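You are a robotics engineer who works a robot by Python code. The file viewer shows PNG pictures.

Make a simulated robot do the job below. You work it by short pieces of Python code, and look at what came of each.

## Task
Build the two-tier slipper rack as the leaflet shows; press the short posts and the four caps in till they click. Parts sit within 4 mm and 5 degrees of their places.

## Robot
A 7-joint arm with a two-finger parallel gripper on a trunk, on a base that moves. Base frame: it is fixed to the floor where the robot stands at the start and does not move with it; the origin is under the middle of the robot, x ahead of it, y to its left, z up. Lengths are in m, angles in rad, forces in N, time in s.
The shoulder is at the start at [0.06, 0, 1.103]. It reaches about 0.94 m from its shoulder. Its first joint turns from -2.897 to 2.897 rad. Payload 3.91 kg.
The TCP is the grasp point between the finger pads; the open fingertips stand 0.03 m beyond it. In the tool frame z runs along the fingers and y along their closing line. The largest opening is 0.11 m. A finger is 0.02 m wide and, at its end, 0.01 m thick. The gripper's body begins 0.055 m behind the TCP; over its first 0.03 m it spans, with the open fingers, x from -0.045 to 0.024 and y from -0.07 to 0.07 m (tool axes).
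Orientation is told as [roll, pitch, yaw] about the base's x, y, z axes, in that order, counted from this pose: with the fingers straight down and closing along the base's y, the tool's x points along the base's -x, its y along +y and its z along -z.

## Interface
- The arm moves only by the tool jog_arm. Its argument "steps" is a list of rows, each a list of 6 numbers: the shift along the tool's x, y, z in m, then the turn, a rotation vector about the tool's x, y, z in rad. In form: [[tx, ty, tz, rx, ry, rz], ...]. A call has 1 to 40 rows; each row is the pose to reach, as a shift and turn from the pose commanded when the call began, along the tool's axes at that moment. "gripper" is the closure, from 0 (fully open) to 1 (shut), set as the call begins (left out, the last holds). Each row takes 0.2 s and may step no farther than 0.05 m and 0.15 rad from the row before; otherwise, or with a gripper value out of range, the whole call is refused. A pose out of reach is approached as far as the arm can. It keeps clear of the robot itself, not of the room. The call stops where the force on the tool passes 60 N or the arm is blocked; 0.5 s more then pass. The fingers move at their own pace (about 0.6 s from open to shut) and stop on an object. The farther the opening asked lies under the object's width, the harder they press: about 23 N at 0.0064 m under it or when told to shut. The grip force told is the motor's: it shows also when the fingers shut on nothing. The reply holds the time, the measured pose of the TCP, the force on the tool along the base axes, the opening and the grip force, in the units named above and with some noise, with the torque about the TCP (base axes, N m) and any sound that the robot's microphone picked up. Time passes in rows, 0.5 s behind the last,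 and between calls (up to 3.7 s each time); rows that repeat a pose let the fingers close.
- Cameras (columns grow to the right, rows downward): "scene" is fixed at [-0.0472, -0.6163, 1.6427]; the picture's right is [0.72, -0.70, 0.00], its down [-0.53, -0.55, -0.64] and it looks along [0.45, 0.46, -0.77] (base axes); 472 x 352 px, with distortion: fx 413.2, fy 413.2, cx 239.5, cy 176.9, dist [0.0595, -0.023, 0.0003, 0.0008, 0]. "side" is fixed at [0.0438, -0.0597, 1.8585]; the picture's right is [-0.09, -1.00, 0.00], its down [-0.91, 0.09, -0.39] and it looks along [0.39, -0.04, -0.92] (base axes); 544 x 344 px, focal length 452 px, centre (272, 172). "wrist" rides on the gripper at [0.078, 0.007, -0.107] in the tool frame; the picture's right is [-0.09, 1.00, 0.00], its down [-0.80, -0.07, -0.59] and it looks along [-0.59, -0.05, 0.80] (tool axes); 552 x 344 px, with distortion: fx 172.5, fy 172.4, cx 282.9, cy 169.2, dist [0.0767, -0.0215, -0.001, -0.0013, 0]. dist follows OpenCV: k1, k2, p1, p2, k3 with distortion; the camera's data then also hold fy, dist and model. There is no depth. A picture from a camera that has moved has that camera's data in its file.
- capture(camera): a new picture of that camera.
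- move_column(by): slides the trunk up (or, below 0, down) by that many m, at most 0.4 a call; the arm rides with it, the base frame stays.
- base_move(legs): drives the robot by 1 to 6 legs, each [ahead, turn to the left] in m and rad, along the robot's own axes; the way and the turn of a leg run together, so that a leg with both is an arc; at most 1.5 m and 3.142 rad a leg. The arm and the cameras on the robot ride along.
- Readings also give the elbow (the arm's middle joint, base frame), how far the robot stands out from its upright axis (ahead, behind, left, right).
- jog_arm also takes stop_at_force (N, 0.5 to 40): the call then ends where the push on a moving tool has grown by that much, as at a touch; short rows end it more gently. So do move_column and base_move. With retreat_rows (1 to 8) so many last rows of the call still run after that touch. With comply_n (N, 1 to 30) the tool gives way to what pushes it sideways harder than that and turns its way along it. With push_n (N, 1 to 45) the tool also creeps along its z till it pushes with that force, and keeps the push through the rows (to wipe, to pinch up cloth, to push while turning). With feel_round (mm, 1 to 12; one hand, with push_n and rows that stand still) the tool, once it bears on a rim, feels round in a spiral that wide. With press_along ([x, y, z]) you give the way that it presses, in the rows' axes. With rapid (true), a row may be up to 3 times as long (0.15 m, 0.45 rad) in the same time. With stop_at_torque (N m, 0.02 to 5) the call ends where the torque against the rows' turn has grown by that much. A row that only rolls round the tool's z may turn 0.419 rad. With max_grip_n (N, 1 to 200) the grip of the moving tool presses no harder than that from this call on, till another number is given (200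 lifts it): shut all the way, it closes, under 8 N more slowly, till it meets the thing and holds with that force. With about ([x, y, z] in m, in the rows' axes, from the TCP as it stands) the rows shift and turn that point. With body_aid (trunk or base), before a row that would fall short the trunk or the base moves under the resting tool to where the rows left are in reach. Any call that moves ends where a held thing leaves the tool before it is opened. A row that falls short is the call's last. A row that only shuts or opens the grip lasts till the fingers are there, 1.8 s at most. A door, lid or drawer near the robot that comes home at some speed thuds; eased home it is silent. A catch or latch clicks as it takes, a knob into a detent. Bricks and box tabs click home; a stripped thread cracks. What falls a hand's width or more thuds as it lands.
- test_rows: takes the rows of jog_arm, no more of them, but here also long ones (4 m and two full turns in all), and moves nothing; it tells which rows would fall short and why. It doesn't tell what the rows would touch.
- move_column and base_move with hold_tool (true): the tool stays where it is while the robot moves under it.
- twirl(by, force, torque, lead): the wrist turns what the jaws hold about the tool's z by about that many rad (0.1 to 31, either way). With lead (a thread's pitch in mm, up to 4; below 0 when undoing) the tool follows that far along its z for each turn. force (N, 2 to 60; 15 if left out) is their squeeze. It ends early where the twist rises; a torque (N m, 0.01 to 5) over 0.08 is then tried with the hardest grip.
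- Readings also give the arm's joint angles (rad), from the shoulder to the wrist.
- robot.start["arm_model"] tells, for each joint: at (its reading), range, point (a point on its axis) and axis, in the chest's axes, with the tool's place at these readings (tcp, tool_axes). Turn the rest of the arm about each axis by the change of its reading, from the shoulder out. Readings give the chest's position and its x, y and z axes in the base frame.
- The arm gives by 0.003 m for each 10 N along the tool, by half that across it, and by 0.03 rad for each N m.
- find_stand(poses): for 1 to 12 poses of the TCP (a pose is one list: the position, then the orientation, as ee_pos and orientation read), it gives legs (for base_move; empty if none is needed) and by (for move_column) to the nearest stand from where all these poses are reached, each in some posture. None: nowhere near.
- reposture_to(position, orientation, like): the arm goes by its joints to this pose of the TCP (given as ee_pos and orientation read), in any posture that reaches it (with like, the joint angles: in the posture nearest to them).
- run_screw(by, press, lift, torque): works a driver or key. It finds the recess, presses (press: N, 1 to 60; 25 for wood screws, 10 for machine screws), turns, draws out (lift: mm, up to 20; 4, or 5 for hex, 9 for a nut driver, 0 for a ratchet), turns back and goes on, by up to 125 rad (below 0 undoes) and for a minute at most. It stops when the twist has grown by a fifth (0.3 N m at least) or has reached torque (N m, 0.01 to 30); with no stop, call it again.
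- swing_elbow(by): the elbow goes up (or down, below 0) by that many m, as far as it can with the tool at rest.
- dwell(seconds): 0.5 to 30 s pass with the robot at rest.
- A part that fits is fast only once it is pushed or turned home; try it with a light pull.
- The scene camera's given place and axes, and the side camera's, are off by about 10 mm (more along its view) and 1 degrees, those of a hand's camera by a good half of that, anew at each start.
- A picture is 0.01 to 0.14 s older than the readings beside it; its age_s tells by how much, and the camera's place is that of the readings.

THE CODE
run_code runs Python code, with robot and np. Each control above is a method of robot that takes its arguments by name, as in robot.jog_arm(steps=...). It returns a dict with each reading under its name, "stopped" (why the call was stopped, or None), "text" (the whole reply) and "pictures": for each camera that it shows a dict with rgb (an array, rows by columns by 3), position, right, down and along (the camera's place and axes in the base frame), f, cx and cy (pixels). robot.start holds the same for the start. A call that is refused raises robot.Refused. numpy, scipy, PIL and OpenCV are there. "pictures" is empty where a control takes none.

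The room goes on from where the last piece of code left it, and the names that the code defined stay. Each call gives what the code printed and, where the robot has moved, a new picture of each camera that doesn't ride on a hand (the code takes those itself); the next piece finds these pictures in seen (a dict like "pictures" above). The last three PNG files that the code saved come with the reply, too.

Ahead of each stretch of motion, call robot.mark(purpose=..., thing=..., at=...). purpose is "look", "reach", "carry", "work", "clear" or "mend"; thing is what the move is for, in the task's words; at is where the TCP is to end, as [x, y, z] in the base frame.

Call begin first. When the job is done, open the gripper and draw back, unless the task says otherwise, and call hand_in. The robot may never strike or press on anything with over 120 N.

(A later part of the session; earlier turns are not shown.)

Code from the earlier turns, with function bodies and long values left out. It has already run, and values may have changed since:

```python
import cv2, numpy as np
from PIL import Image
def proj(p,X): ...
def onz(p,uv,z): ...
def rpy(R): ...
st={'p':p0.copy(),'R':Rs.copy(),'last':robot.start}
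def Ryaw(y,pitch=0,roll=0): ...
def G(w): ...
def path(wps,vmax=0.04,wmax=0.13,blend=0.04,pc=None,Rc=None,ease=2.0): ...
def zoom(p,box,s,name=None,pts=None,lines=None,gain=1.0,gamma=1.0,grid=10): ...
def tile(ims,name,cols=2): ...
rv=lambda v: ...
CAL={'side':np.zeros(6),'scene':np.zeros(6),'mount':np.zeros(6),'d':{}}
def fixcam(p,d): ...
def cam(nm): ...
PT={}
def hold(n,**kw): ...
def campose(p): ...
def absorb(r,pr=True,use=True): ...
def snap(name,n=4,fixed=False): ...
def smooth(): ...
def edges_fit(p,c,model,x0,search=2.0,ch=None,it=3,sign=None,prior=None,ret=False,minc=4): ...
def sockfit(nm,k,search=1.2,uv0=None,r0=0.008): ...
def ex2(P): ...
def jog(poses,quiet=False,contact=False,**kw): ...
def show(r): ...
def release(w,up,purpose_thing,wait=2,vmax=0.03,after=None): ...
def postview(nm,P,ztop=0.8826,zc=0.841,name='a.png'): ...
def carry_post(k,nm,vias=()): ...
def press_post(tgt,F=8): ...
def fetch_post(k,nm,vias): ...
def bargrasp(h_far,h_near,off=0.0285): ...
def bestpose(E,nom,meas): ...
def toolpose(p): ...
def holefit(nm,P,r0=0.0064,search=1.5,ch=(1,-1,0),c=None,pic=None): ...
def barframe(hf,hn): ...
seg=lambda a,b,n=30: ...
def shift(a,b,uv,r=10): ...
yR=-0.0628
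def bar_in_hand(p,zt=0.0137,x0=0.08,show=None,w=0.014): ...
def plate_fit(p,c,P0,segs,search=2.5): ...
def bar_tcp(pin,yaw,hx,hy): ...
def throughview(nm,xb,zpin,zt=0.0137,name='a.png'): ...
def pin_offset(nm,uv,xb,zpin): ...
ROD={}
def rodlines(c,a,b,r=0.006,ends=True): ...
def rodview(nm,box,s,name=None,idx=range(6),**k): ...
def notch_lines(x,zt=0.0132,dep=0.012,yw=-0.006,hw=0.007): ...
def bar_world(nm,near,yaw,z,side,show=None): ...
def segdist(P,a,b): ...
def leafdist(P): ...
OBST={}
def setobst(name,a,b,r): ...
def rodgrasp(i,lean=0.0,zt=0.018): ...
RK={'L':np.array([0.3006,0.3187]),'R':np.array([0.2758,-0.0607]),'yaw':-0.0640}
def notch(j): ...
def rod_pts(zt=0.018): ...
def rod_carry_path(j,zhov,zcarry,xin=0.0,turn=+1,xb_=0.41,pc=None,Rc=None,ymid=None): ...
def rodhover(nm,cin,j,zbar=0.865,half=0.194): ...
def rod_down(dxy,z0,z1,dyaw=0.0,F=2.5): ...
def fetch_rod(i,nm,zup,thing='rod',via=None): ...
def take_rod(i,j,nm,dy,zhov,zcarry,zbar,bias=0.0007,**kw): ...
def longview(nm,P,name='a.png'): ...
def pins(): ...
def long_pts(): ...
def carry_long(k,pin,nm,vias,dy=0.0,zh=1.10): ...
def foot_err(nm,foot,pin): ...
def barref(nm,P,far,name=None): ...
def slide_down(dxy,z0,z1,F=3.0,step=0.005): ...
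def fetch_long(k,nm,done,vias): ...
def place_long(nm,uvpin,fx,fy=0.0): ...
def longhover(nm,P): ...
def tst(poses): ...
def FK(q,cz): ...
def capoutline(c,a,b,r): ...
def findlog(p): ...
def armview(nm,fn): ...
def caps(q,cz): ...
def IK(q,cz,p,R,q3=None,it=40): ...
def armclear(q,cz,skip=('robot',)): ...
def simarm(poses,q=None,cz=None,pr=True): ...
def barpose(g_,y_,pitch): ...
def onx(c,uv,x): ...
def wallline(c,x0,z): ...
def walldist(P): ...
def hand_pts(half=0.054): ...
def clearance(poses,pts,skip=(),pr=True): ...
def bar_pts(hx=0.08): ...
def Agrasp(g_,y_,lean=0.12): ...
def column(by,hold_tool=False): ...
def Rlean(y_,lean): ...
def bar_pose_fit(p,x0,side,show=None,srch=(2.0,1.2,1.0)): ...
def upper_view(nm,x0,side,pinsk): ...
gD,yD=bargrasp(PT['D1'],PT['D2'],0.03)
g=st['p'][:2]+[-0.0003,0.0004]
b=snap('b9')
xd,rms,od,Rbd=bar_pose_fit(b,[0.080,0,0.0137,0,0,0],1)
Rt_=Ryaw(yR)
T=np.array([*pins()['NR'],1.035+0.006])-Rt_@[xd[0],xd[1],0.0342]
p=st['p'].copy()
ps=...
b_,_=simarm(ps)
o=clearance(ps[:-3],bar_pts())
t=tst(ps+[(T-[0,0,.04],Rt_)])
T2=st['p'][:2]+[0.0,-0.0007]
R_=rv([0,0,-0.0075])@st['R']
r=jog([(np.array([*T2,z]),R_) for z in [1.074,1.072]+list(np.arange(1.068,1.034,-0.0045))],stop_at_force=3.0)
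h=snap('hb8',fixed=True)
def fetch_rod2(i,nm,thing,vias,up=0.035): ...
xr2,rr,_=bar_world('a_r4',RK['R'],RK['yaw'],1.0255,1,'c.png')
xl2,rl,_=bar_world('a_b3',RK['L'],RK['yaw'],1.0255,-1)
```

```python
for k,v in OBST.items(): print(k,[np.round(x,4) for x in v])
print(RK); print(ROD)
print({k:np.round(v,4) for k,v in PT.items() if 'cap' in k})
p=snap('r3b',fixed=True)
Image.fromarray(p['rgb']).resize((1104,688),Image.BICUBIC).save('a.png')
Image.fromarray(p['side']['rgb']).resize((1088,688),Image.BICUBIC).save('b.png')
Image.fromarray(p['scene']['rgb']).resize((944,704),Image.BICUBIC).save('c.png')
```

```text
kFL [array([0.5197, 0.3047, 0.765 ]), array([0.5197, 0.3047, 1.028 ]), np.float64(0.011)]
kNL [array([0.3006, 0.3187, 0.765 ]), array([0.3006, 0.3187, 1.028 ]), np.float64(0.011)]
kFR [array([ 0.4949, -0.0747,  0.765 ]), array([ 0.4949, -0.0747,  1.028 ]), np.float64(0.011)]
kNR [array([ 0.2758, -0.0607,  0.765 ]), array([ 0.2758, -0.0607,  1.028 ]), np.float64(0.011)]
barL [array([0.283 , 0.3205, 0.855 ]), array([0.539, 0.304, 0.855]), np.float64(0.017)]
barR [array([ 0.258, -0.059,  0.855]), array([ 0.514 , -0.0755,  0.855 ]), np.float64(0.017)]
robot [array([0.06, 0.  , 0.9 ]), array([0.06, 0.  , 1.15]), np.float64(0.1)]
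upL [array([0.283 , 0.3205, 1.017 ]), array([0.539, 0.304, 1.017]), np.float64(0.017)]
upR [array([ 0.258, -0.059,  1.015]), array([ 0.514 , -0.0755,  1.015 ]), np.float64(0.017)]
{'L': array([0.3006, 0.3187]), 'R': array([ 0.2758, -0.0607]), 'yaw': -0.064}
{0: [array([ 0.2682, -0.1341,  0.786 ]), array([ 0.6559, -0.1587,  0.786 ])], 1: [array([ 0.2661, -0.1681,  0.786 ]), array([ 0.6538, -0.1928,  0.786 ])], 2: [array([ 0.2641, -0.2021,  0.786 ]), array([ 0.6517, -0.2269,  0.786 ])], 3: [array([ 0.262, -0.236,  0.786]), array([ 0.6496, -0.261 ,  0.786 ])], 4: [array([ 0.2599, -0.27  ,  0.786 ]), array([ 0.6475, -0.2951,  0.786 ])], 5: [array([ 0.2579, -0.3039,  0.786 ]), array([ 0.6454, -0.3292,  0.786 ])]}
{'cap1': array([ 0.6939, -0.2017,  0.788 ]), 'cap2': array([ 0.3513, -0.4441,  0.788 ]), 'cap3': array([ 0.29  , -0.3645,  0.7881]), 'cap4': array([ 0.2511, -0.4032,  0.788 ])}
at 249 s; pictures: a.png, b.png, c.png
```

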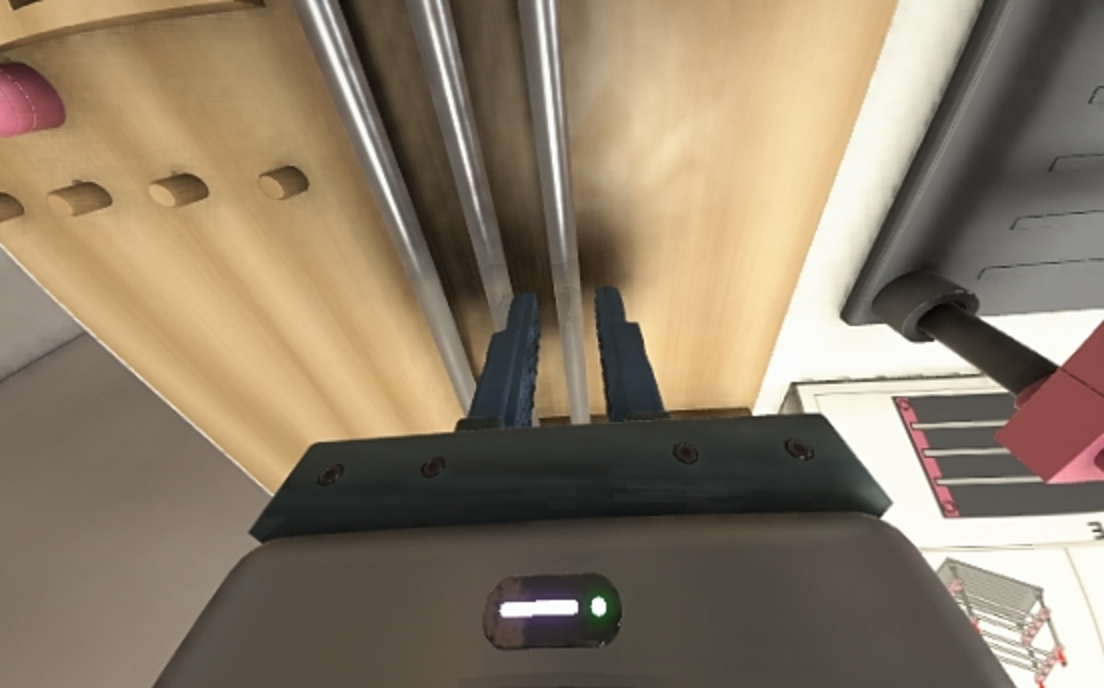

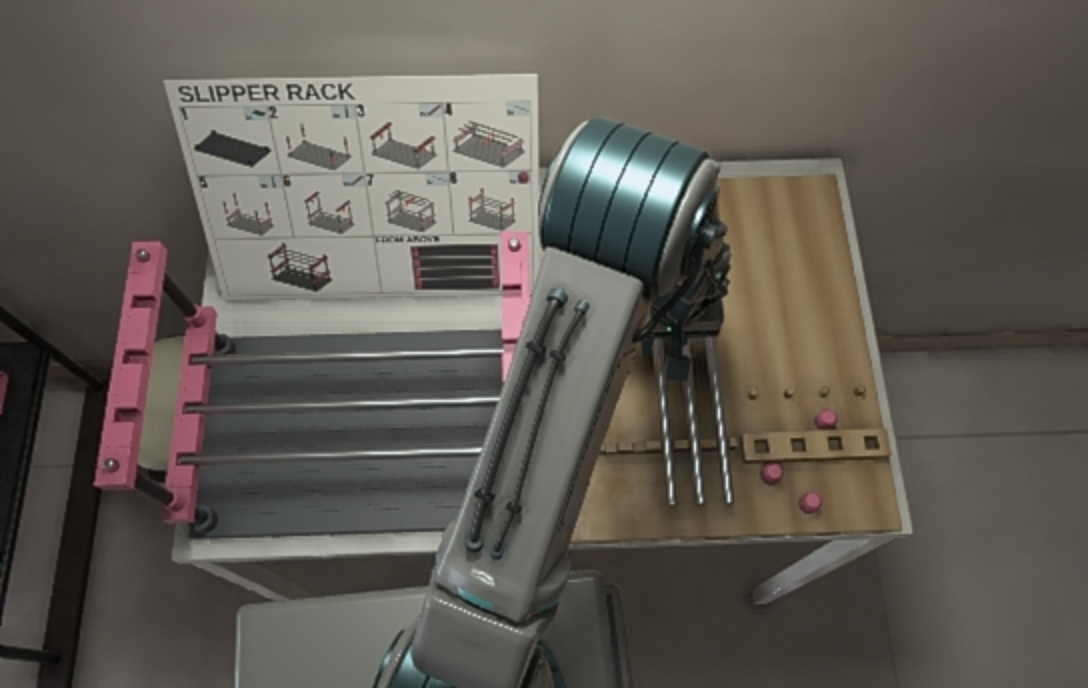

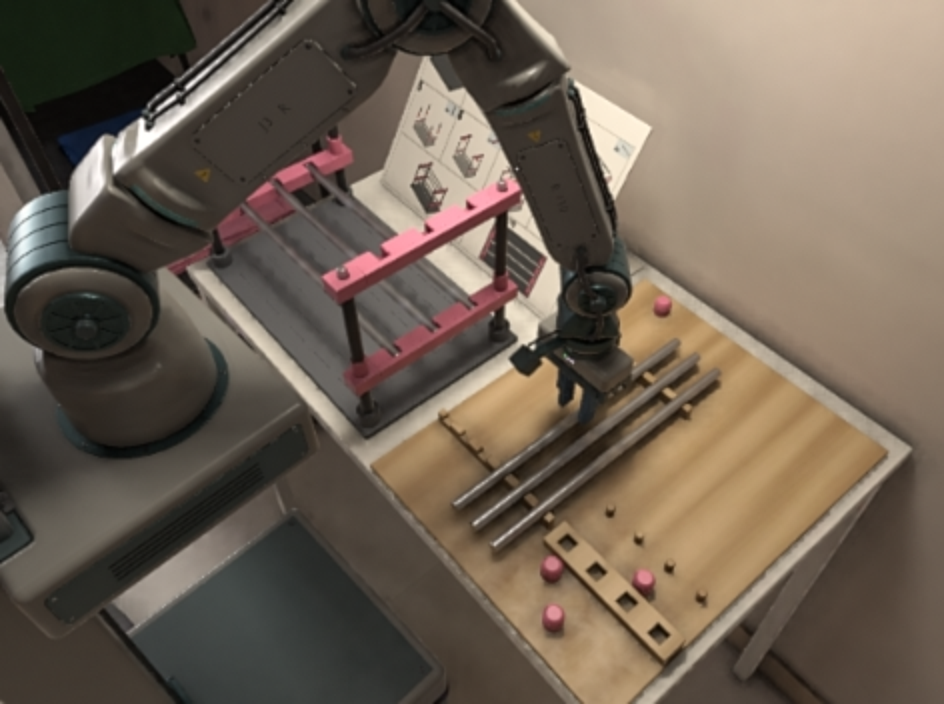

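```python
cs=fixcam(p['scene'],CAL['scene']); cd=fixcam(p['side'],CAL['side'])
for z in (0.9,0.95,1.0): print(z,onz(cs,np.array([[300/2,402/2],[40/2,622/2]]),z).round(3),onz(cd,np.array([[598/2,572/2],[238/2,606/2]]),z).round(3))
gp,gR=rodgrasp(3)
for kw in [dict(),dict(ymid=-0.12),dict(xb_=0.43)]:
    ps,T,Rf=rod_carry_path(2,1.0555,1.105,xin=0.0,pc=gp,Rc=gR,**kw)
    print(kw,len(ps),T)
    clearance(ps[:-3],rod_pts()); clearance(ps,hand_pts()); simarm([(gp,gR)]+ps)
    print(tst([(gp,gR)]+ps))
    print(np.array([[*q,rpy(R)[2]] for q,R in ps]).round(3))
```

```text
0.9 [[ 0.186 -0.074  0.9  ]
 [-0.126 -0.113  0.9  ]] [[ 0.176 -0.132  0.9  ]
 [ 0.178  0.236  0.9  ]]
0.95 [[ 0.17  -0.11   0.95 ]
 [-0.121 -0.147  0.95 ]] [[ 0.17  -0.128  0.95 ]
 [ 0.172  0.221  0.95 ]]
1.0 [[ 0.154 -0.147  1.   ]
 [-0.116 -0.181  1.   ]] [[ 0.163 -0.124  1.   ]
 [ 0.165  0.205  1.   ]]
{} 25 [0.4576 0.1181 0.    ]
clearance 22 {'kFR': (0.051, 14), 'upL': (0.053, 21), 'upR': (0.054, 21)}
clearance 25 {'upR': (0.043, 14), 'kFR': (0.05, 15)}
arm (0.106, 'wrist', 'upR', 0) ik err 0.0 q end [-0.11  0.29  0.21  2.08 -0.09  0.77 -1.14] elbow [0.203 0.023 1.485]
every row is in reach
[[ 0.456 -0.249  0.811 -0.064]
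 [ 0.456 -0.249  0.832 -0.064]
 [ 0.454 -0.249  0.865 -0.064]
 [ 0.448 -0.249  0.899 -0.064]
 [ 0.441 -0.249  0.934 -0.064]
 [ 0.435 -0.249  0.968 -0.064]
 [ 0.429 -0.249  1.002 -0.064]
 [ 0.422 -0.249  1.037 -0.064]
 [ 0.416 -0.249  1.071 -0.064]
 [ 0.412 -0.238  1.1   -0.043]
 [ 0.414 -0.214  1.105  0.082]
 [ 0.418 -0.185  1.105  0.206]
 [ 0.422 -0.156  1.105  0.331]
 [ 0.426 -0.127  1.105  0.456]
 [ 0.43  -0.098  1.105  0.58 ]
 [ 0.433 -0.069  1.105  0.705]
 [ 0.437 -0.04   1.105  0.829]
 [ 0.441 -0.011  1.105  0.954]
 [ 0.445  0.018  1.105  1.078]
 [ 0.448  0.047  1.105  1.203]
 [ 0.452  0.076  1.105  1.328]
 [ 0.456  0.105  1.104  1.452]
 [ 0.458  0.118  1.083  1.507]
 [ 0.458  0.118  1.062  1.507]
 [ 0.458  0.118  1.056  1.507]]
{'ymid': -0.12} 27 [0.4576 0.1181 0.    ]
clearance 24 {'kFR': (0.05, 14), 'upL': (0.052, 23), 'upR': (0.054, 23), 'kFL': (0.058, 22)}
clearance 27 {'upR': (0.043, 14), 'kFR': (0.057, 16)}
arm (0.106, 'wrist', 'upR', 0) ik err 0.0 q end [-0.12  0.29  0.19  2.08 -0.08  0.77 -1.14] elbow [0.203 0.025 1.485]
every row is in reach
[[ 0.456 -0.249  0.811 -0.064]
 [ 0.456 -0.249  0.831 -0.064]
 [ 0.454 -0.249  0.864 -0.064]
 [ 0.448 -0.249  0.897 -0.064]
 [ 0.442 -0.249  0.931 -0.064]
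 [ 0.436 -0.249  0.965 -0.064]
 [ 0.429 -0.249  0.998 -0.064]
 [ 0.423 -0.249  1.032 -0.064]
 [ 0.417 -0.249  1.066 -0.064]
 [ 0.411 -0.241  1.097 -0.064]
 [ 0.41  -0.209  1.105  0.013]
 [ 0.41  -0.175  1.105  0.08 ]
 [ 0.41  -0.14   1.105  0.146]
 [ 0.412 -0.111  1.105  0.235]
 [ 0.416 -0.089  1.105  0.357]
 [ 0.421 -0.067  1.105  0.48 ]
 [ 0.425 -0.045  1.105  0.602]
 [ 0.429 -0.023  1.105  0.724]
 [ 0.434 -0.001  1.105  0.846]
 [ 0.438  0.021  1.105  0.968]
 [ 0.443  0.043  1.105  1.09 ]
 [ 0.447  0.065  1.105  1.212]
 [ 0.451  0.087  1.105  1.334]
 [ 0.455  0.108  1.104  1.456]
 [ 0.458  0.118  1.083  1.507]
 [ 0.458  0.118  1.062  1.507]
 [ 0.458  0.118  1.056  1.507]]
{'xb_': 0.43} 25 [0.4576 0.1181 0.    ]
clearance 22 {'kFR': (0.049, 14), 'upL': (0.053, 21), 'upR': (0.054, 21)}
clearance 25 {'upR': (0.043, 14), 'kFR': (0.044, 15)}
arm (0.106, 'wrist', 'upR', 0) ik err 0.0 q end [-0.11  0.29  0.21  2.08 -0.08  0.77 -1.14] elbow [0.203 0.024 1.485]
every row is in reach
[[ 0.456 -0.249  0.811 -0.064]
 [ 0.456 -0.249  0.832 -0.064]
 [ 0.455 -0.249  0.865 -0.064]
 [ 0.451 -0.249  0.899 -0.064]
 [ 0.448 -0.249  0.934 -0.064]
 [ 0.444 -0.249  0.969 -0.064]
 [ 0.44  -0.249  1.003 -0.064]
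 [ 0.437 -0.249  1.038 -0.064]
 [ 0.433 -0.249  1.072 -0.064]
 [ 0.431 -0.238  1.1   -0.037]
 [ 0.433 -0.213  1.105  0.087]
 [ 0.435 -0.184  1.105  0.211]
 [ 0.437 -0.155  1.105  0.336]
 [ 0.439 -0.126  1.105  0.46 ]
 [ 0.441 -0.097  1.105  0.584]
 [ 0.444 -0.068  1.105  0.708]
 [ 0.446 -0.039  1.105  0.832]
 [ 0.448 -0.01   1.105  0.956]
 [ 0.45   0.019  1.105  1.08 ]
 [ 0.452  0.048  1.105  1.205]
 [ 0.454  0.077  1.105  1.329]
 [ 0.457  0.105  1.104  1.453]
 [ 0.458  0.118  1.083  1.507]
 [ 0.458  0.118  1.062  1.507]
 [ 0.458  0.118  1.056  1.507]]
at 249 s; pictures: scene, side
```

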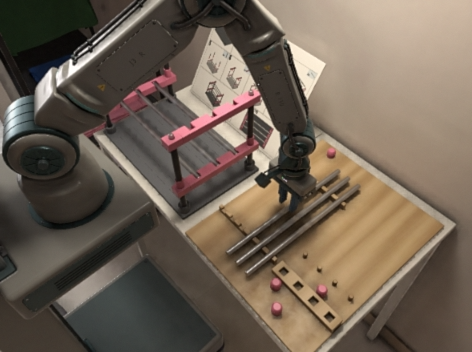

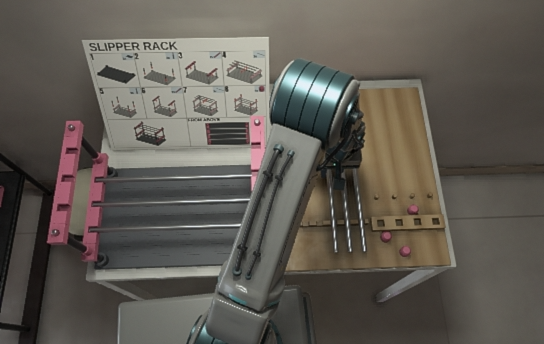

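```python
gp,gR=rodgrasp(3); robot.mark(purpose='reach',thing='rod',at=list(gp))
r=jog([(gp+[0,0,z],gR) for z in (0.025,0.02,0.015,0.01,0.005,0.0)],stop_at_force=5)
g=snap('r3g',fixed=True); c=cam('r3g'); a,b=ROD[3]; m_=(a+b)/2; d=(b-a)/np.linalg.norm(b-a)
print(toolpose(g)[0]-gp)
zoom(g,(190,0,380,220),5,'a.png',lines=rodlines(c,m_-d*0.1,m_+d*0.1,ends=False))
cs=fixcam(g['scene'],CAL['scene']); cd=fixcam(g['side'],CAL['side']); ims=[]
for p_,cc in[(g['scene'],cs),(g['side'],cd)]:
    for e in ROD[3]:
        uv=proj(cc,e)[0]; ims.append(zoom(p_,(uv[0]-12,uv[1]-12,uv[0]+12,uv[1]+12),16,lines=rodlines(cc,*ROD[3]),gamma=.7))
tile(ims,'b.png',4)
```

```text
t 250.2 pos [0.4547, -0.2481, 0.8029] ori [-0.002, 0.004, -0.062] F [-0.2, 0.1, -1.1] T [0.03, 0.03, -0.02] w 0.0255 g 0.1
   q [0.475, 0.923, -0.103, 1.915, 0.258, 0.316, -0.721] elbow [0.3489, -0.152, 1.3331] chest z 1.1313 []
   est [ 0.4557 -0.2485  0.804 ] [-0.0005  0.0007 -0.0639] ee- [-1.1  0.4 -1.1] cam- [ 0.1 -0.5  0.8] rot [-1.8  3.5  1.9]
[-0.0006 -0.0002 -0.0001]
at 250 s; pictures: scene, side, a.png, b.png
```

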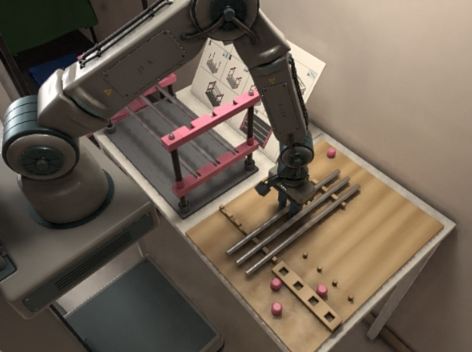

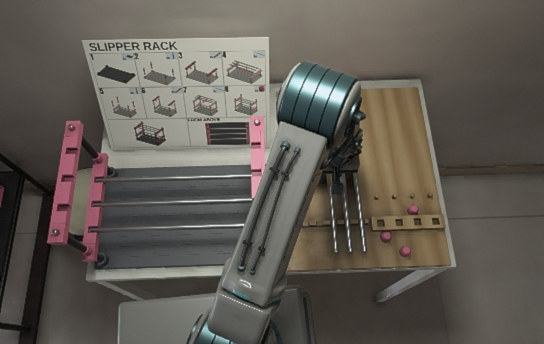

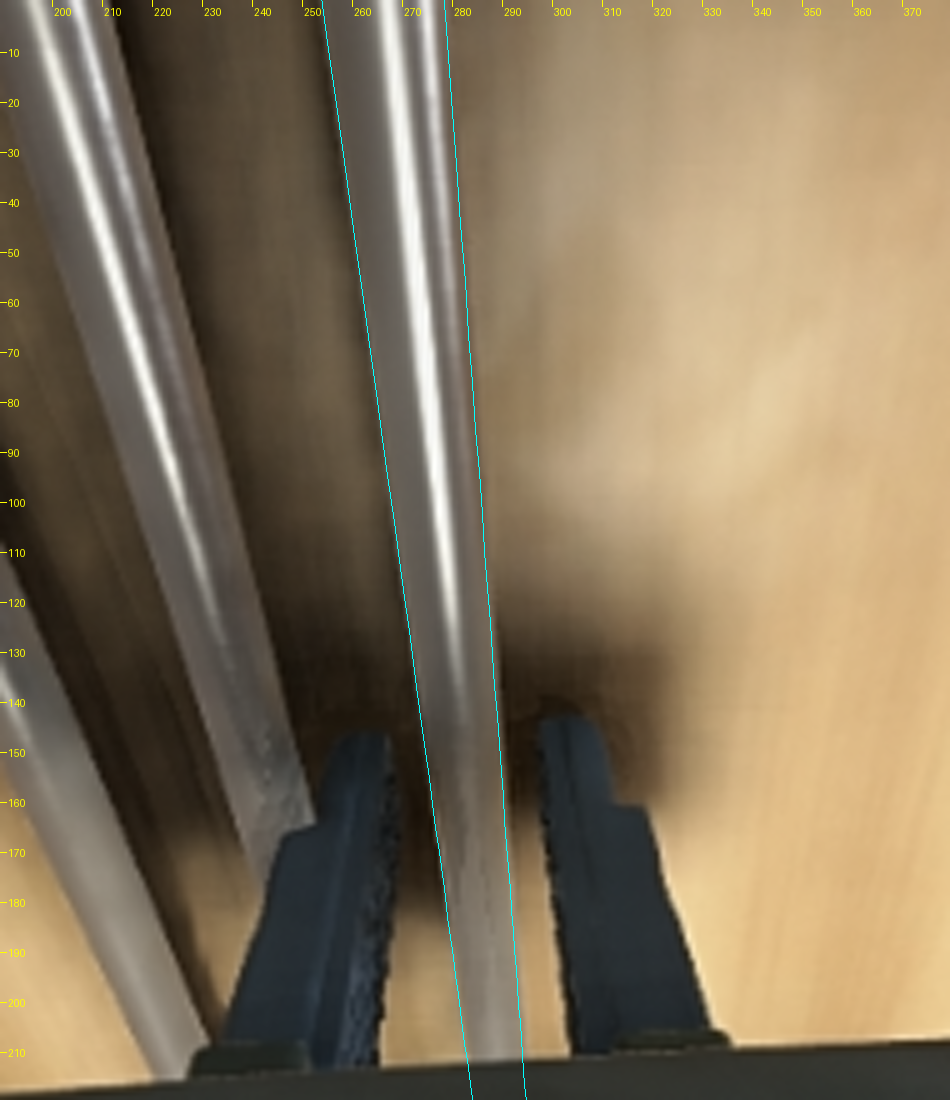

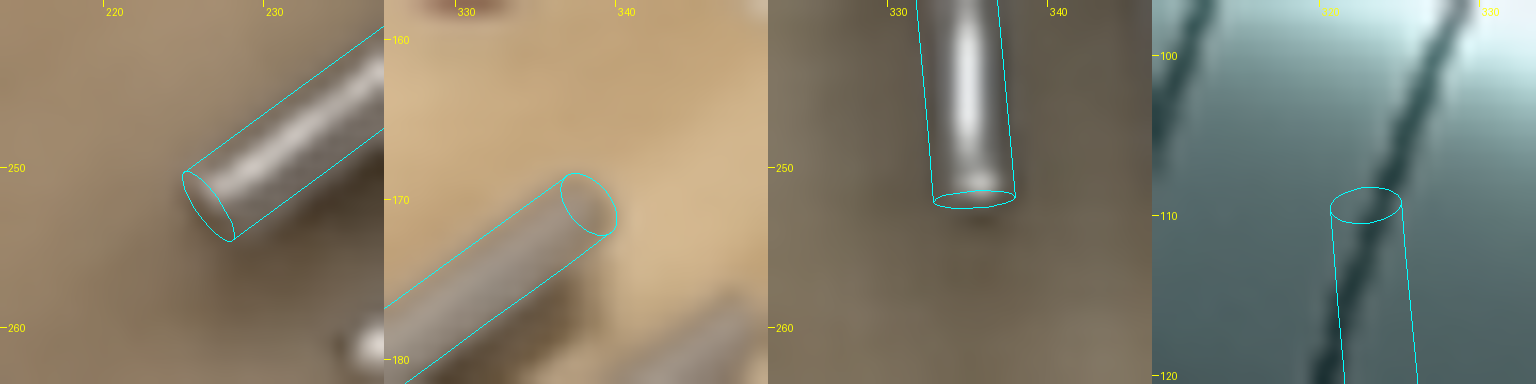

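```python
cin=take_rod(3,2,'r3',0.0,1.0555,1.105,1.0255,xb_=0.43)
```

```text
t 251.1 pos [0.4547, -0.2481, 0.8027] ori [-0.002, 0.004, -0.062] F [-0.4, 0.7, 0.5] T [0.02, -0.02, -0.01] w 0.0117 g 23.4
   q [0.475, 0.923, -0.103, 1.915, 0.258, 0.316, -0.721] elbow [0.3468, -0.1533, 1.3317] chest z 1.1313 ['mean force: [0.34, -0.06, -0.16]']
   est [ 0.4557 -0.2485  0.804 ] [-0.0005  0.0007 -0.0639] ee- [-1.   0.4 -1.3] cam- [ 0.2 -0.5  0.5] rot [-1.4  2.7  1.4]
rod centre in hand [0.     0.0003 0.0178]
clearance 22 {'kFR': (0.049, 14), 'upL': (0.053, 21), 'upR': (0.054, 21)}
clearance 25 {'upR': (0.043, 14), 'kFR': (0.044, 15)}
t 256.6 pos [0.4569, 0.1184, 1.0562] ori [0.0, 0.0, 1.506] F [0.2, 0.2, -0.7] T [-0.02, 0.0, 0.0] w 0.0117 g 23.0
   q [-0.112, 0.291, 0.204, 2.084, -0.084, 0.773, -1.14] elbow [0.2037, 0.0228, 1.4848] chest z 1.1314 []
   est [0.4574 0.1182 1.0556] [ 0.0002 -0.      1.5071] ee- [-0.7  0.2  0.7] cam- [0.3 0.4 0.5] rot [ 0.5  0.3 -0.3]
pose [0.4574 0.1184 1.0558] [ 0.0004 -0.0005  1.5065]
end -1 across -0.0 gap to wall 1.8 above 6.5
end 1 across -0.4 gap to wall 1.4 above 6.7
at 257 s; pictures: scene, side, a.png
```

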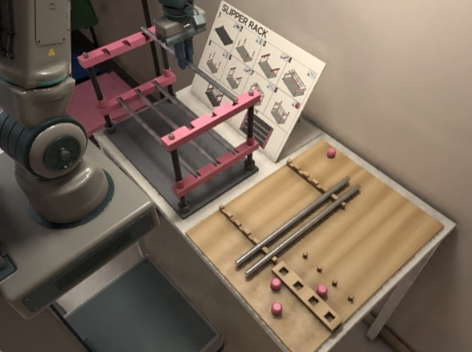

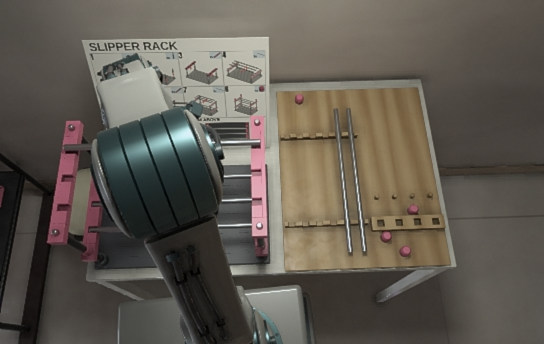

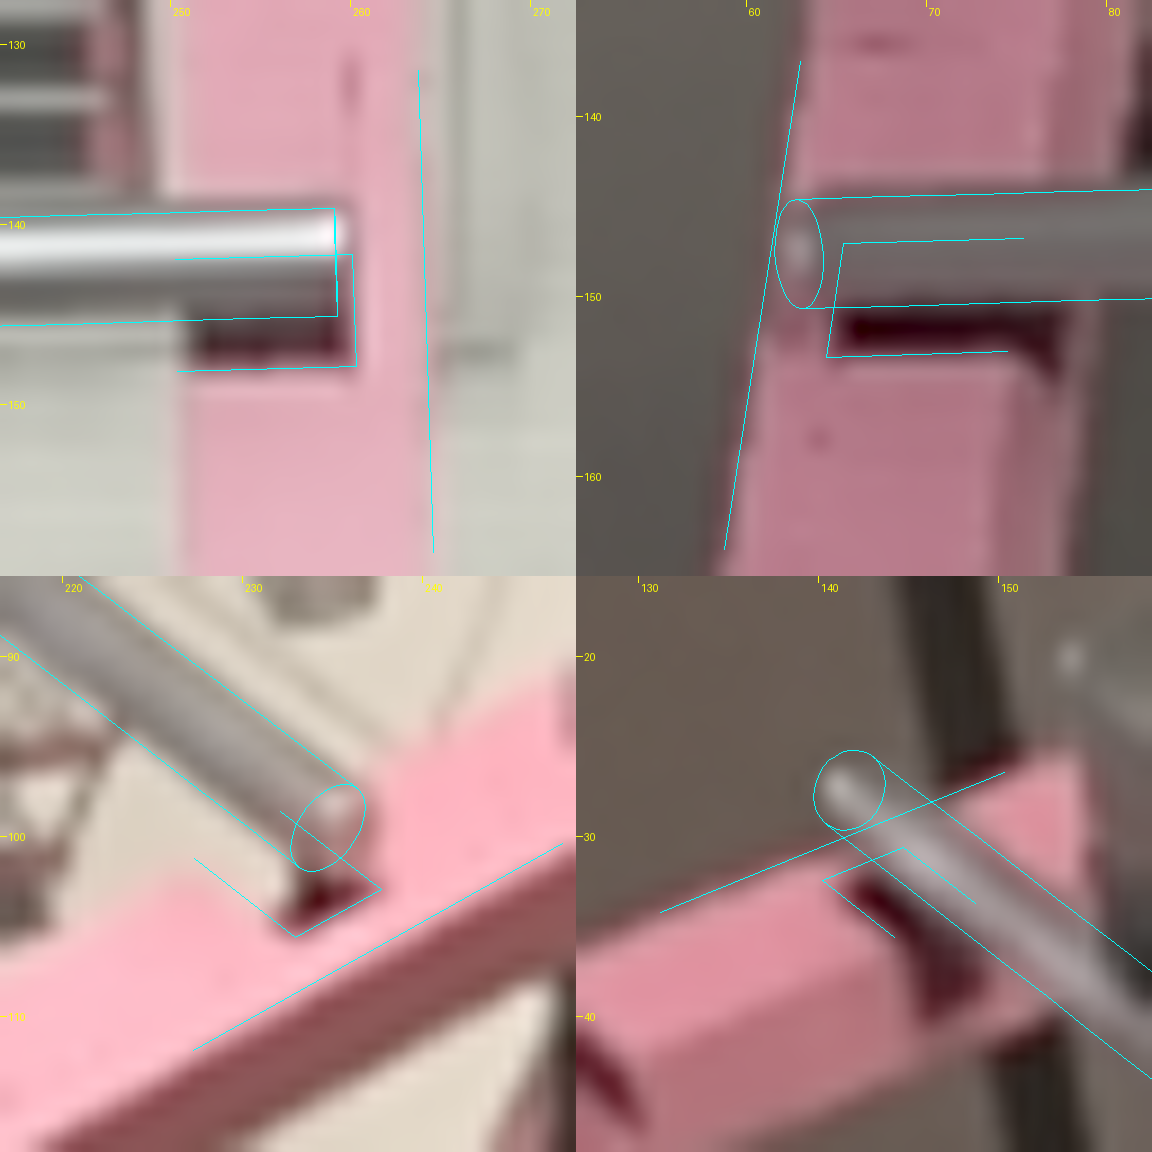

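```python
r=rod_down(np.array([0.0002,0.0]),1.0515,1.0355)
snap('r3d',fixed=True); rodhover('r3d',cin,2,1.0255,half=.1945)
```

```text
t 258.5 pos [0.4569, 0.1178, 1.0366] ori [0.0, 0.0, 1.506] F [-0.1, 0.4, 0.2] T [0.14, 0.02, 0.03] w 0.0117 g 23.4
   q [-0.117, 0.326, 0.201, 2.103, -0.098, 0.721, -1.126] elbow [0.2157, 0.026, 1.4799] chest z 1.1314 ["stopped in row 5: the force on the tool changed by as much as was asked; the commanded pose now lies on the row's line, as far along as the tool got"]
   est [0.4576 0.1182 1.0362] [ 0.0002 -0.      1.5071] ee- [-0.7 -0.4  0.4] cam- [-0.3  0.6 -0.4] rot [-0.6 -0.3 -0.7]
pose [0.4574 0.1182 1.0362] [-0.0002  0.0005  1.5064]
end -1 across -0.0 gap to wall 1.6 above -13.0
end 1 across -0.3 gap to wall 1.6 above -13.2
at 258 s; pictures: scene, side, a.png
```

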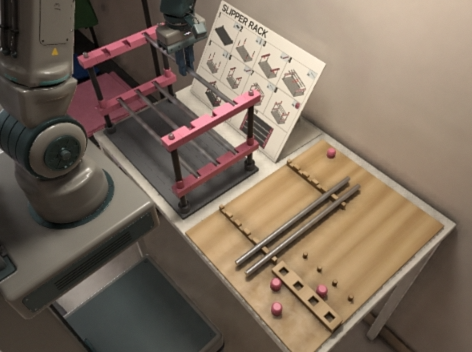

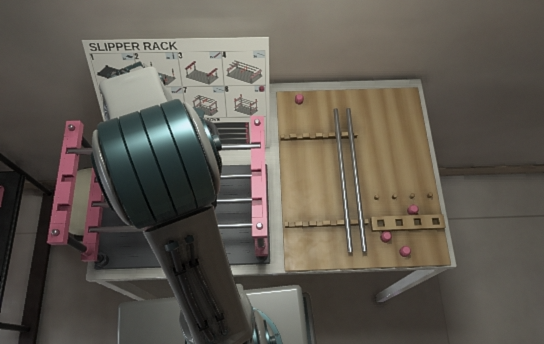

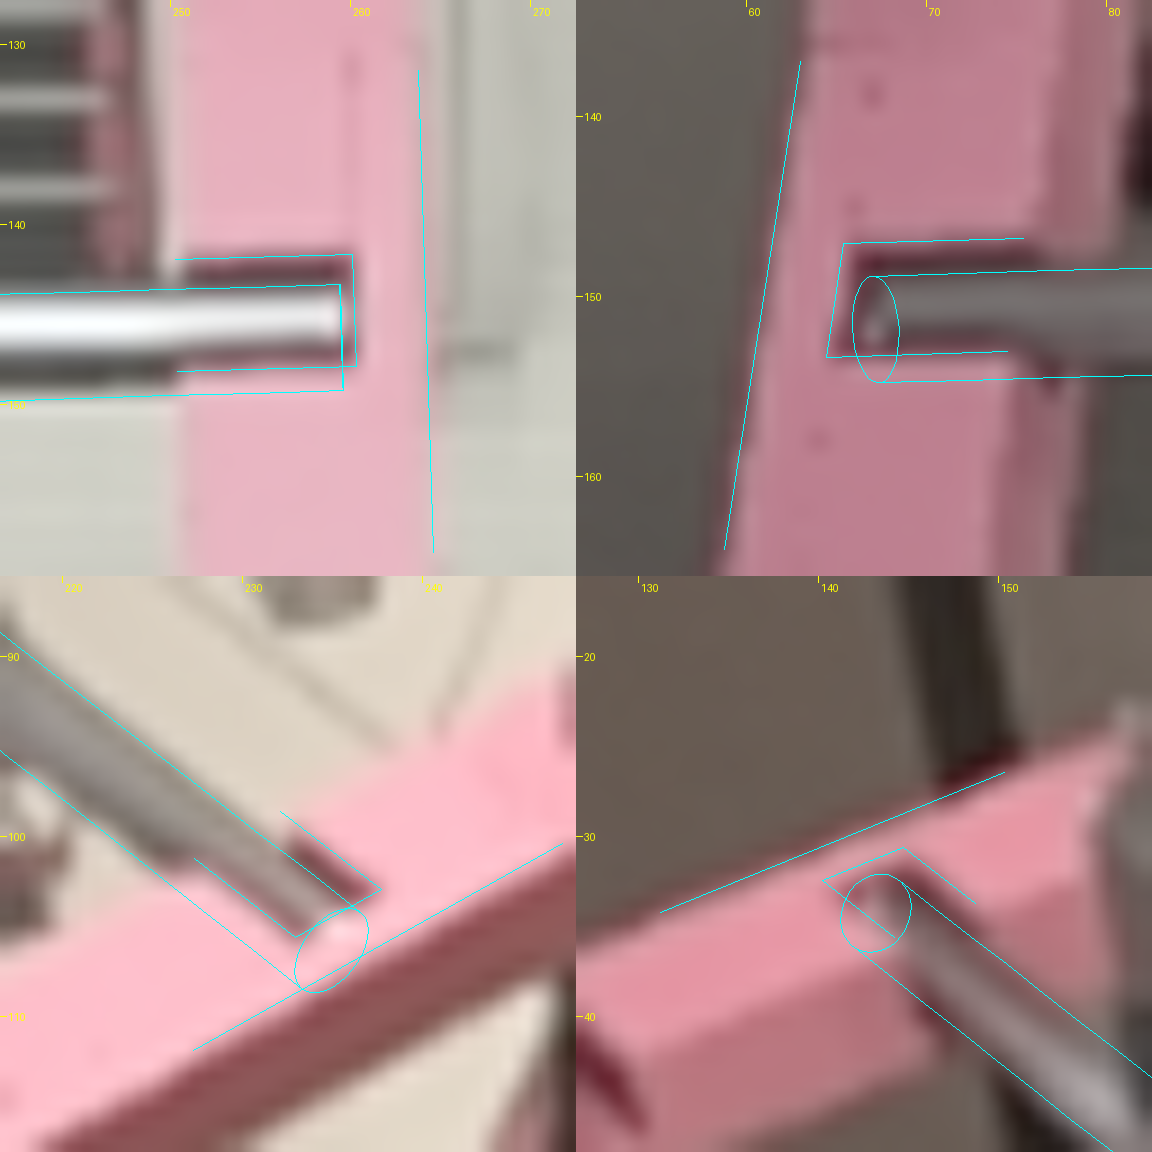

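```python
def uprod(j):
    N=notch(j); n=np.array([-np.sin(RK['yaw']),np.cos(RK['yaw'])])*0.1945
    setobst('ur%d'%j,[*(N-n),1.0185],[*(N+n),1.0185],0.006)
uprod(2)
def plan_back(i,vias,up=0.035):
    gp,gR=rodgrasp(i); p0=st['p']+[0,0,up]
    ps=path([(v,R) for v,R in vias]+[(gp+[0,0,0.12],gR),(gp+[0,0,0.03],None)],vmax=0.038,wmax=0.135,blend=[0.04]*len(vias)+[0.04],ease=3,pc=p0,Rc=st['R'])
    full=[(p0,st['R'])]+ps+[(gp,gR)]; simarm(full); clearance(full[3:],hand_pts()); print(tst(full)); print(np.array([[*q,rpy(R)[2]] for q,R in ps]).round(3))
v=[([0.457,0.07,1.10],Ryaw(1.3)),([0.455,-0.20,1.10],Ryaw(0.2))]
plan_back(4,v)
```

```text
arm (0.125, 'hand', 'ur2', 0) ik err 0.0 q end [ 0.52  0.95 -0.13  1.85  0.29  0.36 -0.8 ] elbow [ 0.344 -0.169  1.324]
clearance 20 {'kFR': (0.035, 4), 'upR': (0.038, 4), 'ur2': (0.045, 0)}
every row is in reach
[[ 0.458  0.113  1.074  1.486]
 [ 0.457  0.098  1.083  1.422]
 [ 0.457  0.073  1.095  1.316]
 [ 0.457  0.042  1.1    1.188]
 [ 0.457  0.011  1.1    1.06 ]
 [ 0.456 -0.02   1.1    0.932]
 [ 0.456 -0.052  1.1    0.805]
 [ 0.456 -0.083  1.1    0.677]
 [ 0.456 -0.114  1.1    0.549]
 [ 0.455 -0.146  1.1    0.422]
 [ 0.455 -0.176  1.098  0.294]
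 [ 0.455 -0.202  1.085  0.185]
 [ 0.455 -0.221  1.055  0.133]
 [ 0.454 -0.236  1.023  0.084]
 [ 0.454 -0.252  0.99   0.035]
 [ 0.454 -0.267  0.958 -0.014]
 [ 0.454 -0.278  0.924 -0.064]
 [ 0.454 -0.283  0.888 -0.065]
 [ 0.454 -0.283  0.858 -0.065]
 [ 0.454 -0.283  0.84  -0.065]
 [ 0.454 -0.283  0.834 -0.065]]
at 258 s; pictures: scene, side
```

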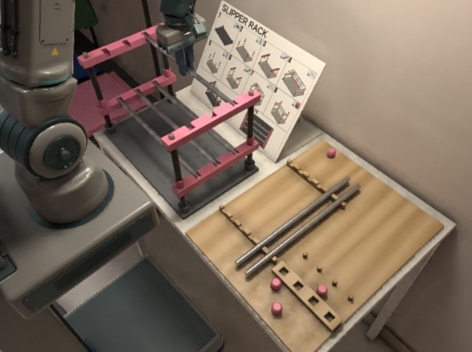

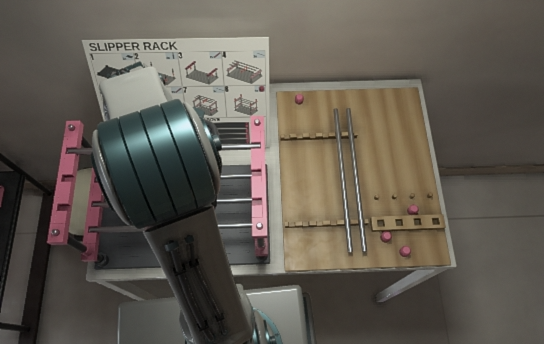

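```python
fetch_rod2(4,'r4','rod',v)
```

```text
t 260.1 pos [0.4572, 0.1183, 1.0719] ori [0.0, 0.0, 1.506] F [0.2, -0.8, 0.7] T [-0.01, -0.02, 0.0] w 0.0247 g 0.0
   q [-0.105, 0.264, 0.211, 2.068, -0.075, 0.817, -1.147] elbow [0.1929, 0.0202, 1.4885] chest z 1.1314 []
   est [0.4577 0.1182 1.0712] [0.0005 0.0004 1.5069] ee- [-0.4  0.1  0.7] cam- [ 0.8 -0.9 -0. ] rot [-0.3 -0.4 -1.6]
arm (0.128, 'hand', 'ur2', 0) ik err 0.0 q end [ 0.52  0.95 -0.13  1.85  0.29  0.36 -0.8 ] elbow [ 0.344 -0.169  1.323]
clearance 20 {'kFR': (0.035, 4), 'upR': (0.038, 4), 'ur2': (0.045, 0)}
t 264.7 pos [0.4532, -0.2825, 0.8323] ori [0.004, -0.002, -0.066] F [-0.2, 0.2, 0.2] T [-0.02, -0.02, 0.0] w 0.0247 g 0.1
   q [0.524, 0.876, -0.127, 1.876, 0.262, 0.403, -0.782] elbow [0.3313, -0.1628, 1.3451] chest z 1.1314 []
   est [ 0.4535 -0.2826  0.8337] [ 0.0003 -0.0002 -0.0654] ee- [-0.5  0.1 -1.7] cam- [ 0.5 -0.3 -1.8] rot [ 2.7 -2.  -1.1]
at rod [0.0001 0.0001 0.029 ] [ 0.0028 -0.0018 -0.0011]
at 265 s; pictures: scene, side, a.png, b.png
```

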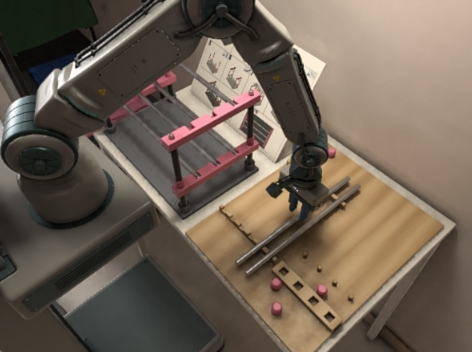

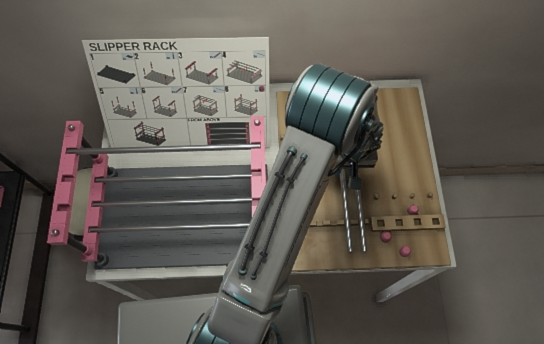

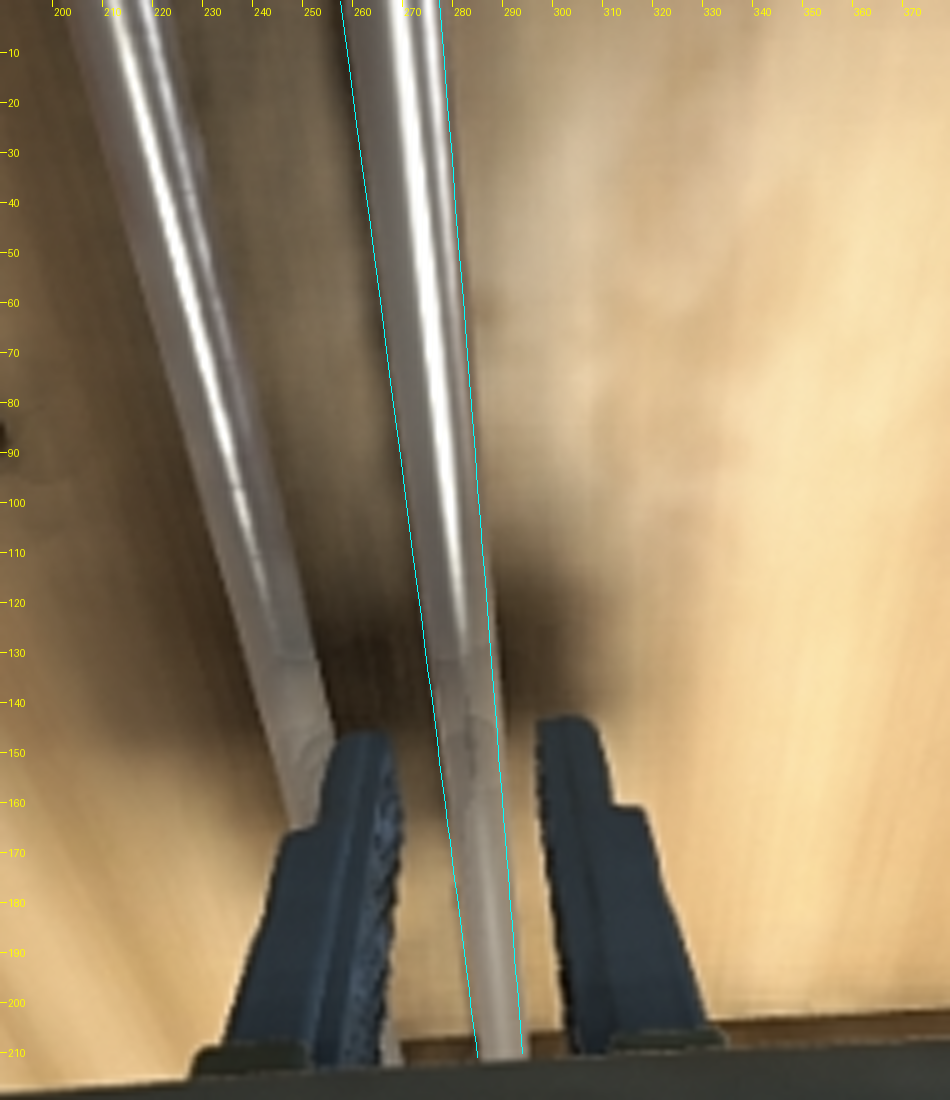

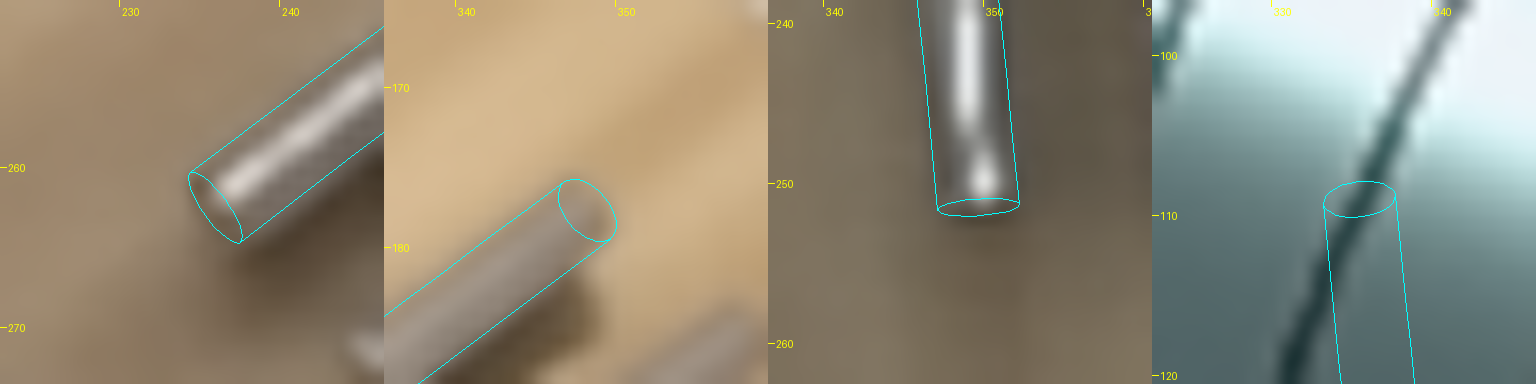

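```python
def rod_in(i,nm,dy=0.0):
    gp,gR=rodgrasp(i); gp=gp+[0,dy,0]; robot.mark(purpose='reach',thing='rod',at=list(gp))
    r=jog([(gp+[0,0,z],gR) for z in (0.025,0.02,0.015,0.01,0.005,0.0)],stop_at_force=5)
    g=snap(nm,fixed=True); c=cam(nm); a,b=ROD[i]; m_=(a+b)/2; d=(b-a)/np.linalg.norm(b-a)
    print(toolpose(g)[0]-gp)
    zoom(g,(220,60,350,220),5,'a.png',lines=rodlines(c,m_-d*0.1,m_+d*0.1,ends=False))
    cs=fixcam(g['scene'],CAL['scene']); cd=fixcam(g['side'],CAL['side']); ims=[]
    for p_,cc in[(g['scene'],cs),(g['side'],cd)]:
        for e in ROD[i]:
            uv=proj(cc,e)[0]; ims.append(zoom(p_,(uv[0]-12,uv[1]-12,uv[0]+12,uv[1]+12),16,lines=rodlines(cc,*ROD[i]),gamma=.7))
    tile(ims,'b.png',4)
rod_in(4,'r4g',0.0004)
ps,T,Rf=rod_carry_path(1,1.0555,1.105,xin=0.0,xb_=0.43)
clearance(ps[:-3],rod_pts()); clearance(ps,hand_pts()); simarm(ps); print(tst(ps))
```

```text
t 266.4 pos [0.4537, -0.2823, 0.8036] ori [0.004, -0.002, -0.064] F [0.6, -0.7, 0.8] T [0.03, 0.06, 0.03] w 0.0247 g 0.2
   q [0.538, 0.944, -0.108, 1.852, 0.267, 0.358, -0.787] elbow [0.3423, -0.1761, 1.3242] chest z 1.1314 []
   est [ 0.4539 -0.2821  0.8038] [ 0.0005 -0.0004 -0.0644] ee- [-0.  -0.1 -0.4] cam- [ 1.  -0.6 -1.2] rot [ 4.2 -3.  -0.6]
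[ 0.0006  0.0002 -0.0005]
clearance 22 {'kFR': (0.049, 14), 'upL': (0.053, 21), 'upR': (0.055, 21)}
clearance 25 {'ur2': (0.03, 24), 'upR': (0.043, 15)}
arm (0.12, 'hand', 'ur2', 24) ik err 0.0 q end [-0.12  0.17  0.25  2.26 -0.06  0.72 -1.1 ] elbow [0.16  0.021 1.499]
every row is in reach
at 266 s; pictures: scene, side, a.png, b.png
```

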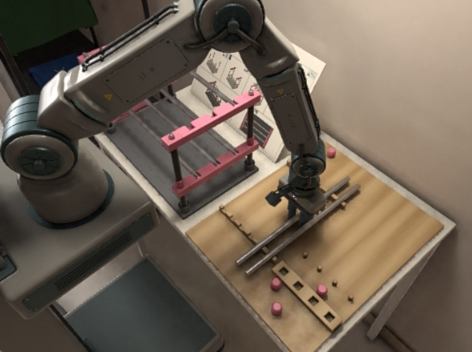

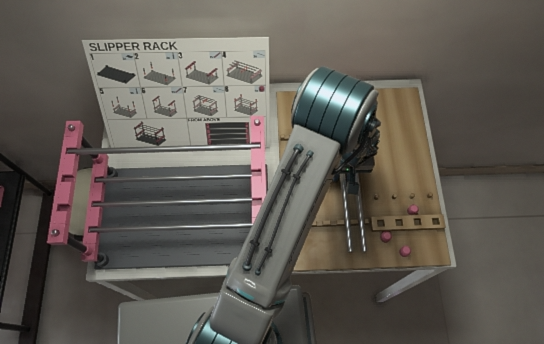

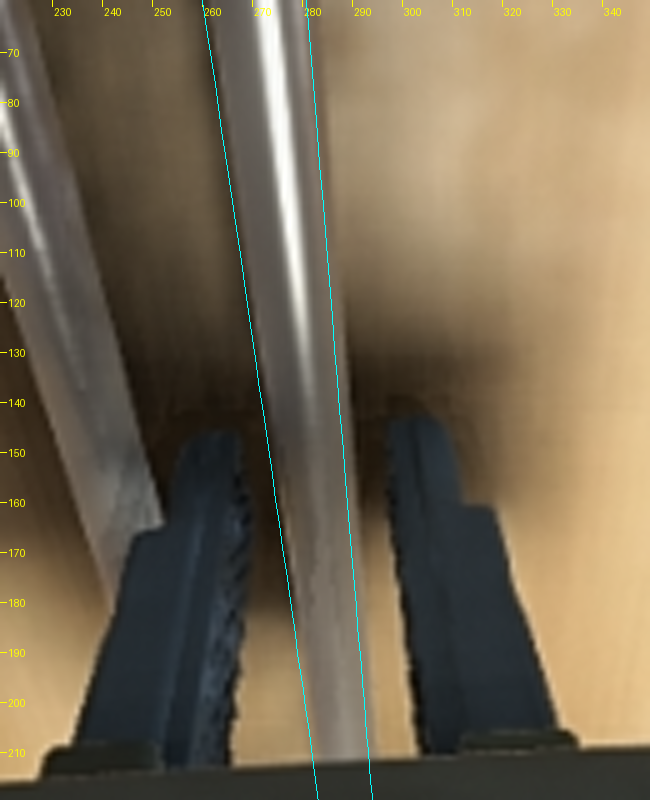

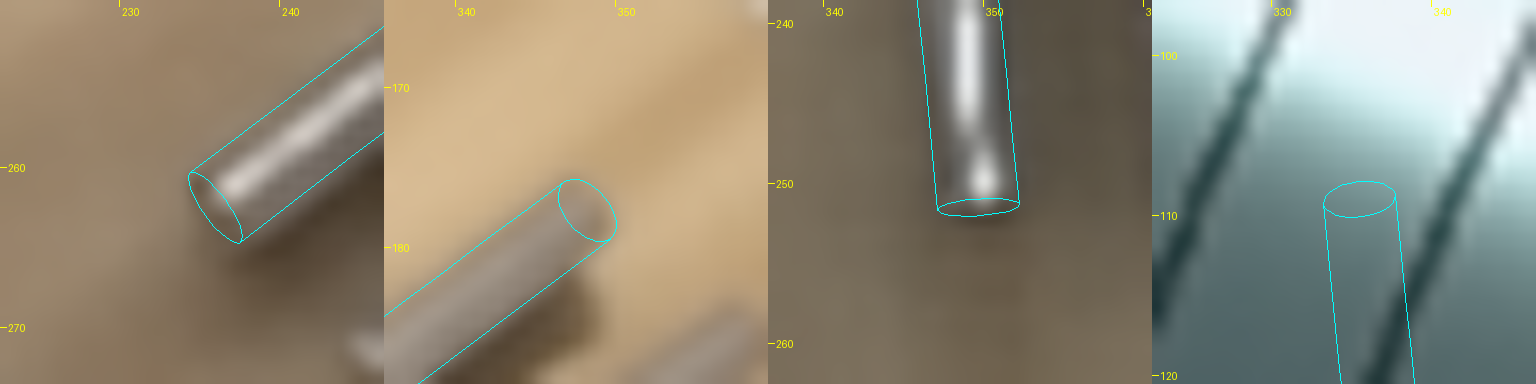

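```python
cin=take_rod(4,1,'r4',0.0,1.0555,1.105,1.0255,xb_=0.43)
```

```text
t 266.9 pos [0.4537, -0.2822, 0.8039] ori [0.004, 0.0, -0.064] F [-1.5, 0.4, 0.4] T [0.01, -0.02, -0.04] w 0.0121 g 23.0
   q [0.538, 0.944, -0.108, 1.852, 0.265, 0.36, -0.785] elbow [0.3423, -0.1761, 1.3242] chest z 1.1314 ['mean force: [0.03, 0.09, 0.29]']
   est [ 0.4539 -0.2821  0.8038] [ 0.0005 -0.0004 -0.0644] ee- [-0.2 -0.1  0.1] cam- [ 0.9 -0.6 -0.7] rot [ 3.9 -1.4 -0.9]
rod centre in hand [ 0.0012 -0.0008  0.0176]
clearance 22 {'kFR': (0.049, 14), 'upL': (0.053, 21), 'upR': (0.055, 21)}
clearance 25 {'ur2': (0.03, 24), 'upR': (0.043, 15)}
t 272.4 pos [0.3978, 0.1238, 1.0564] ori [-0.006, 0.0, 1.507] F [0.0, -0.1, -0.3] T [-0.01, -0.03, -0.01] w 0.012 g 22.7
   q [-0.127, 0.171, 0.244, 2.257, -0.068, 0.716, -1.089] elbow [0.1585, 0.0232, 1.5012] chest z 1.1313 []
   est [0.3979 0.1232 1.0556] [-0.0005 -0.0003  1.5067] ee- [-0.1  0.6  0.9] cam- [ 1.1  0.1 -0. ] rot [-0.6 -5.5  0.7]
pose [0.3986 0.1233 1.0558] [-0.0056  0.0003  1.5075]
end -1 across 1.3 gap to wall 1.7 above 6.7
end 1 across 0.5 gap to wall 1.5 above 6.6
at 272 s; pictures: scene, side, a.png
```

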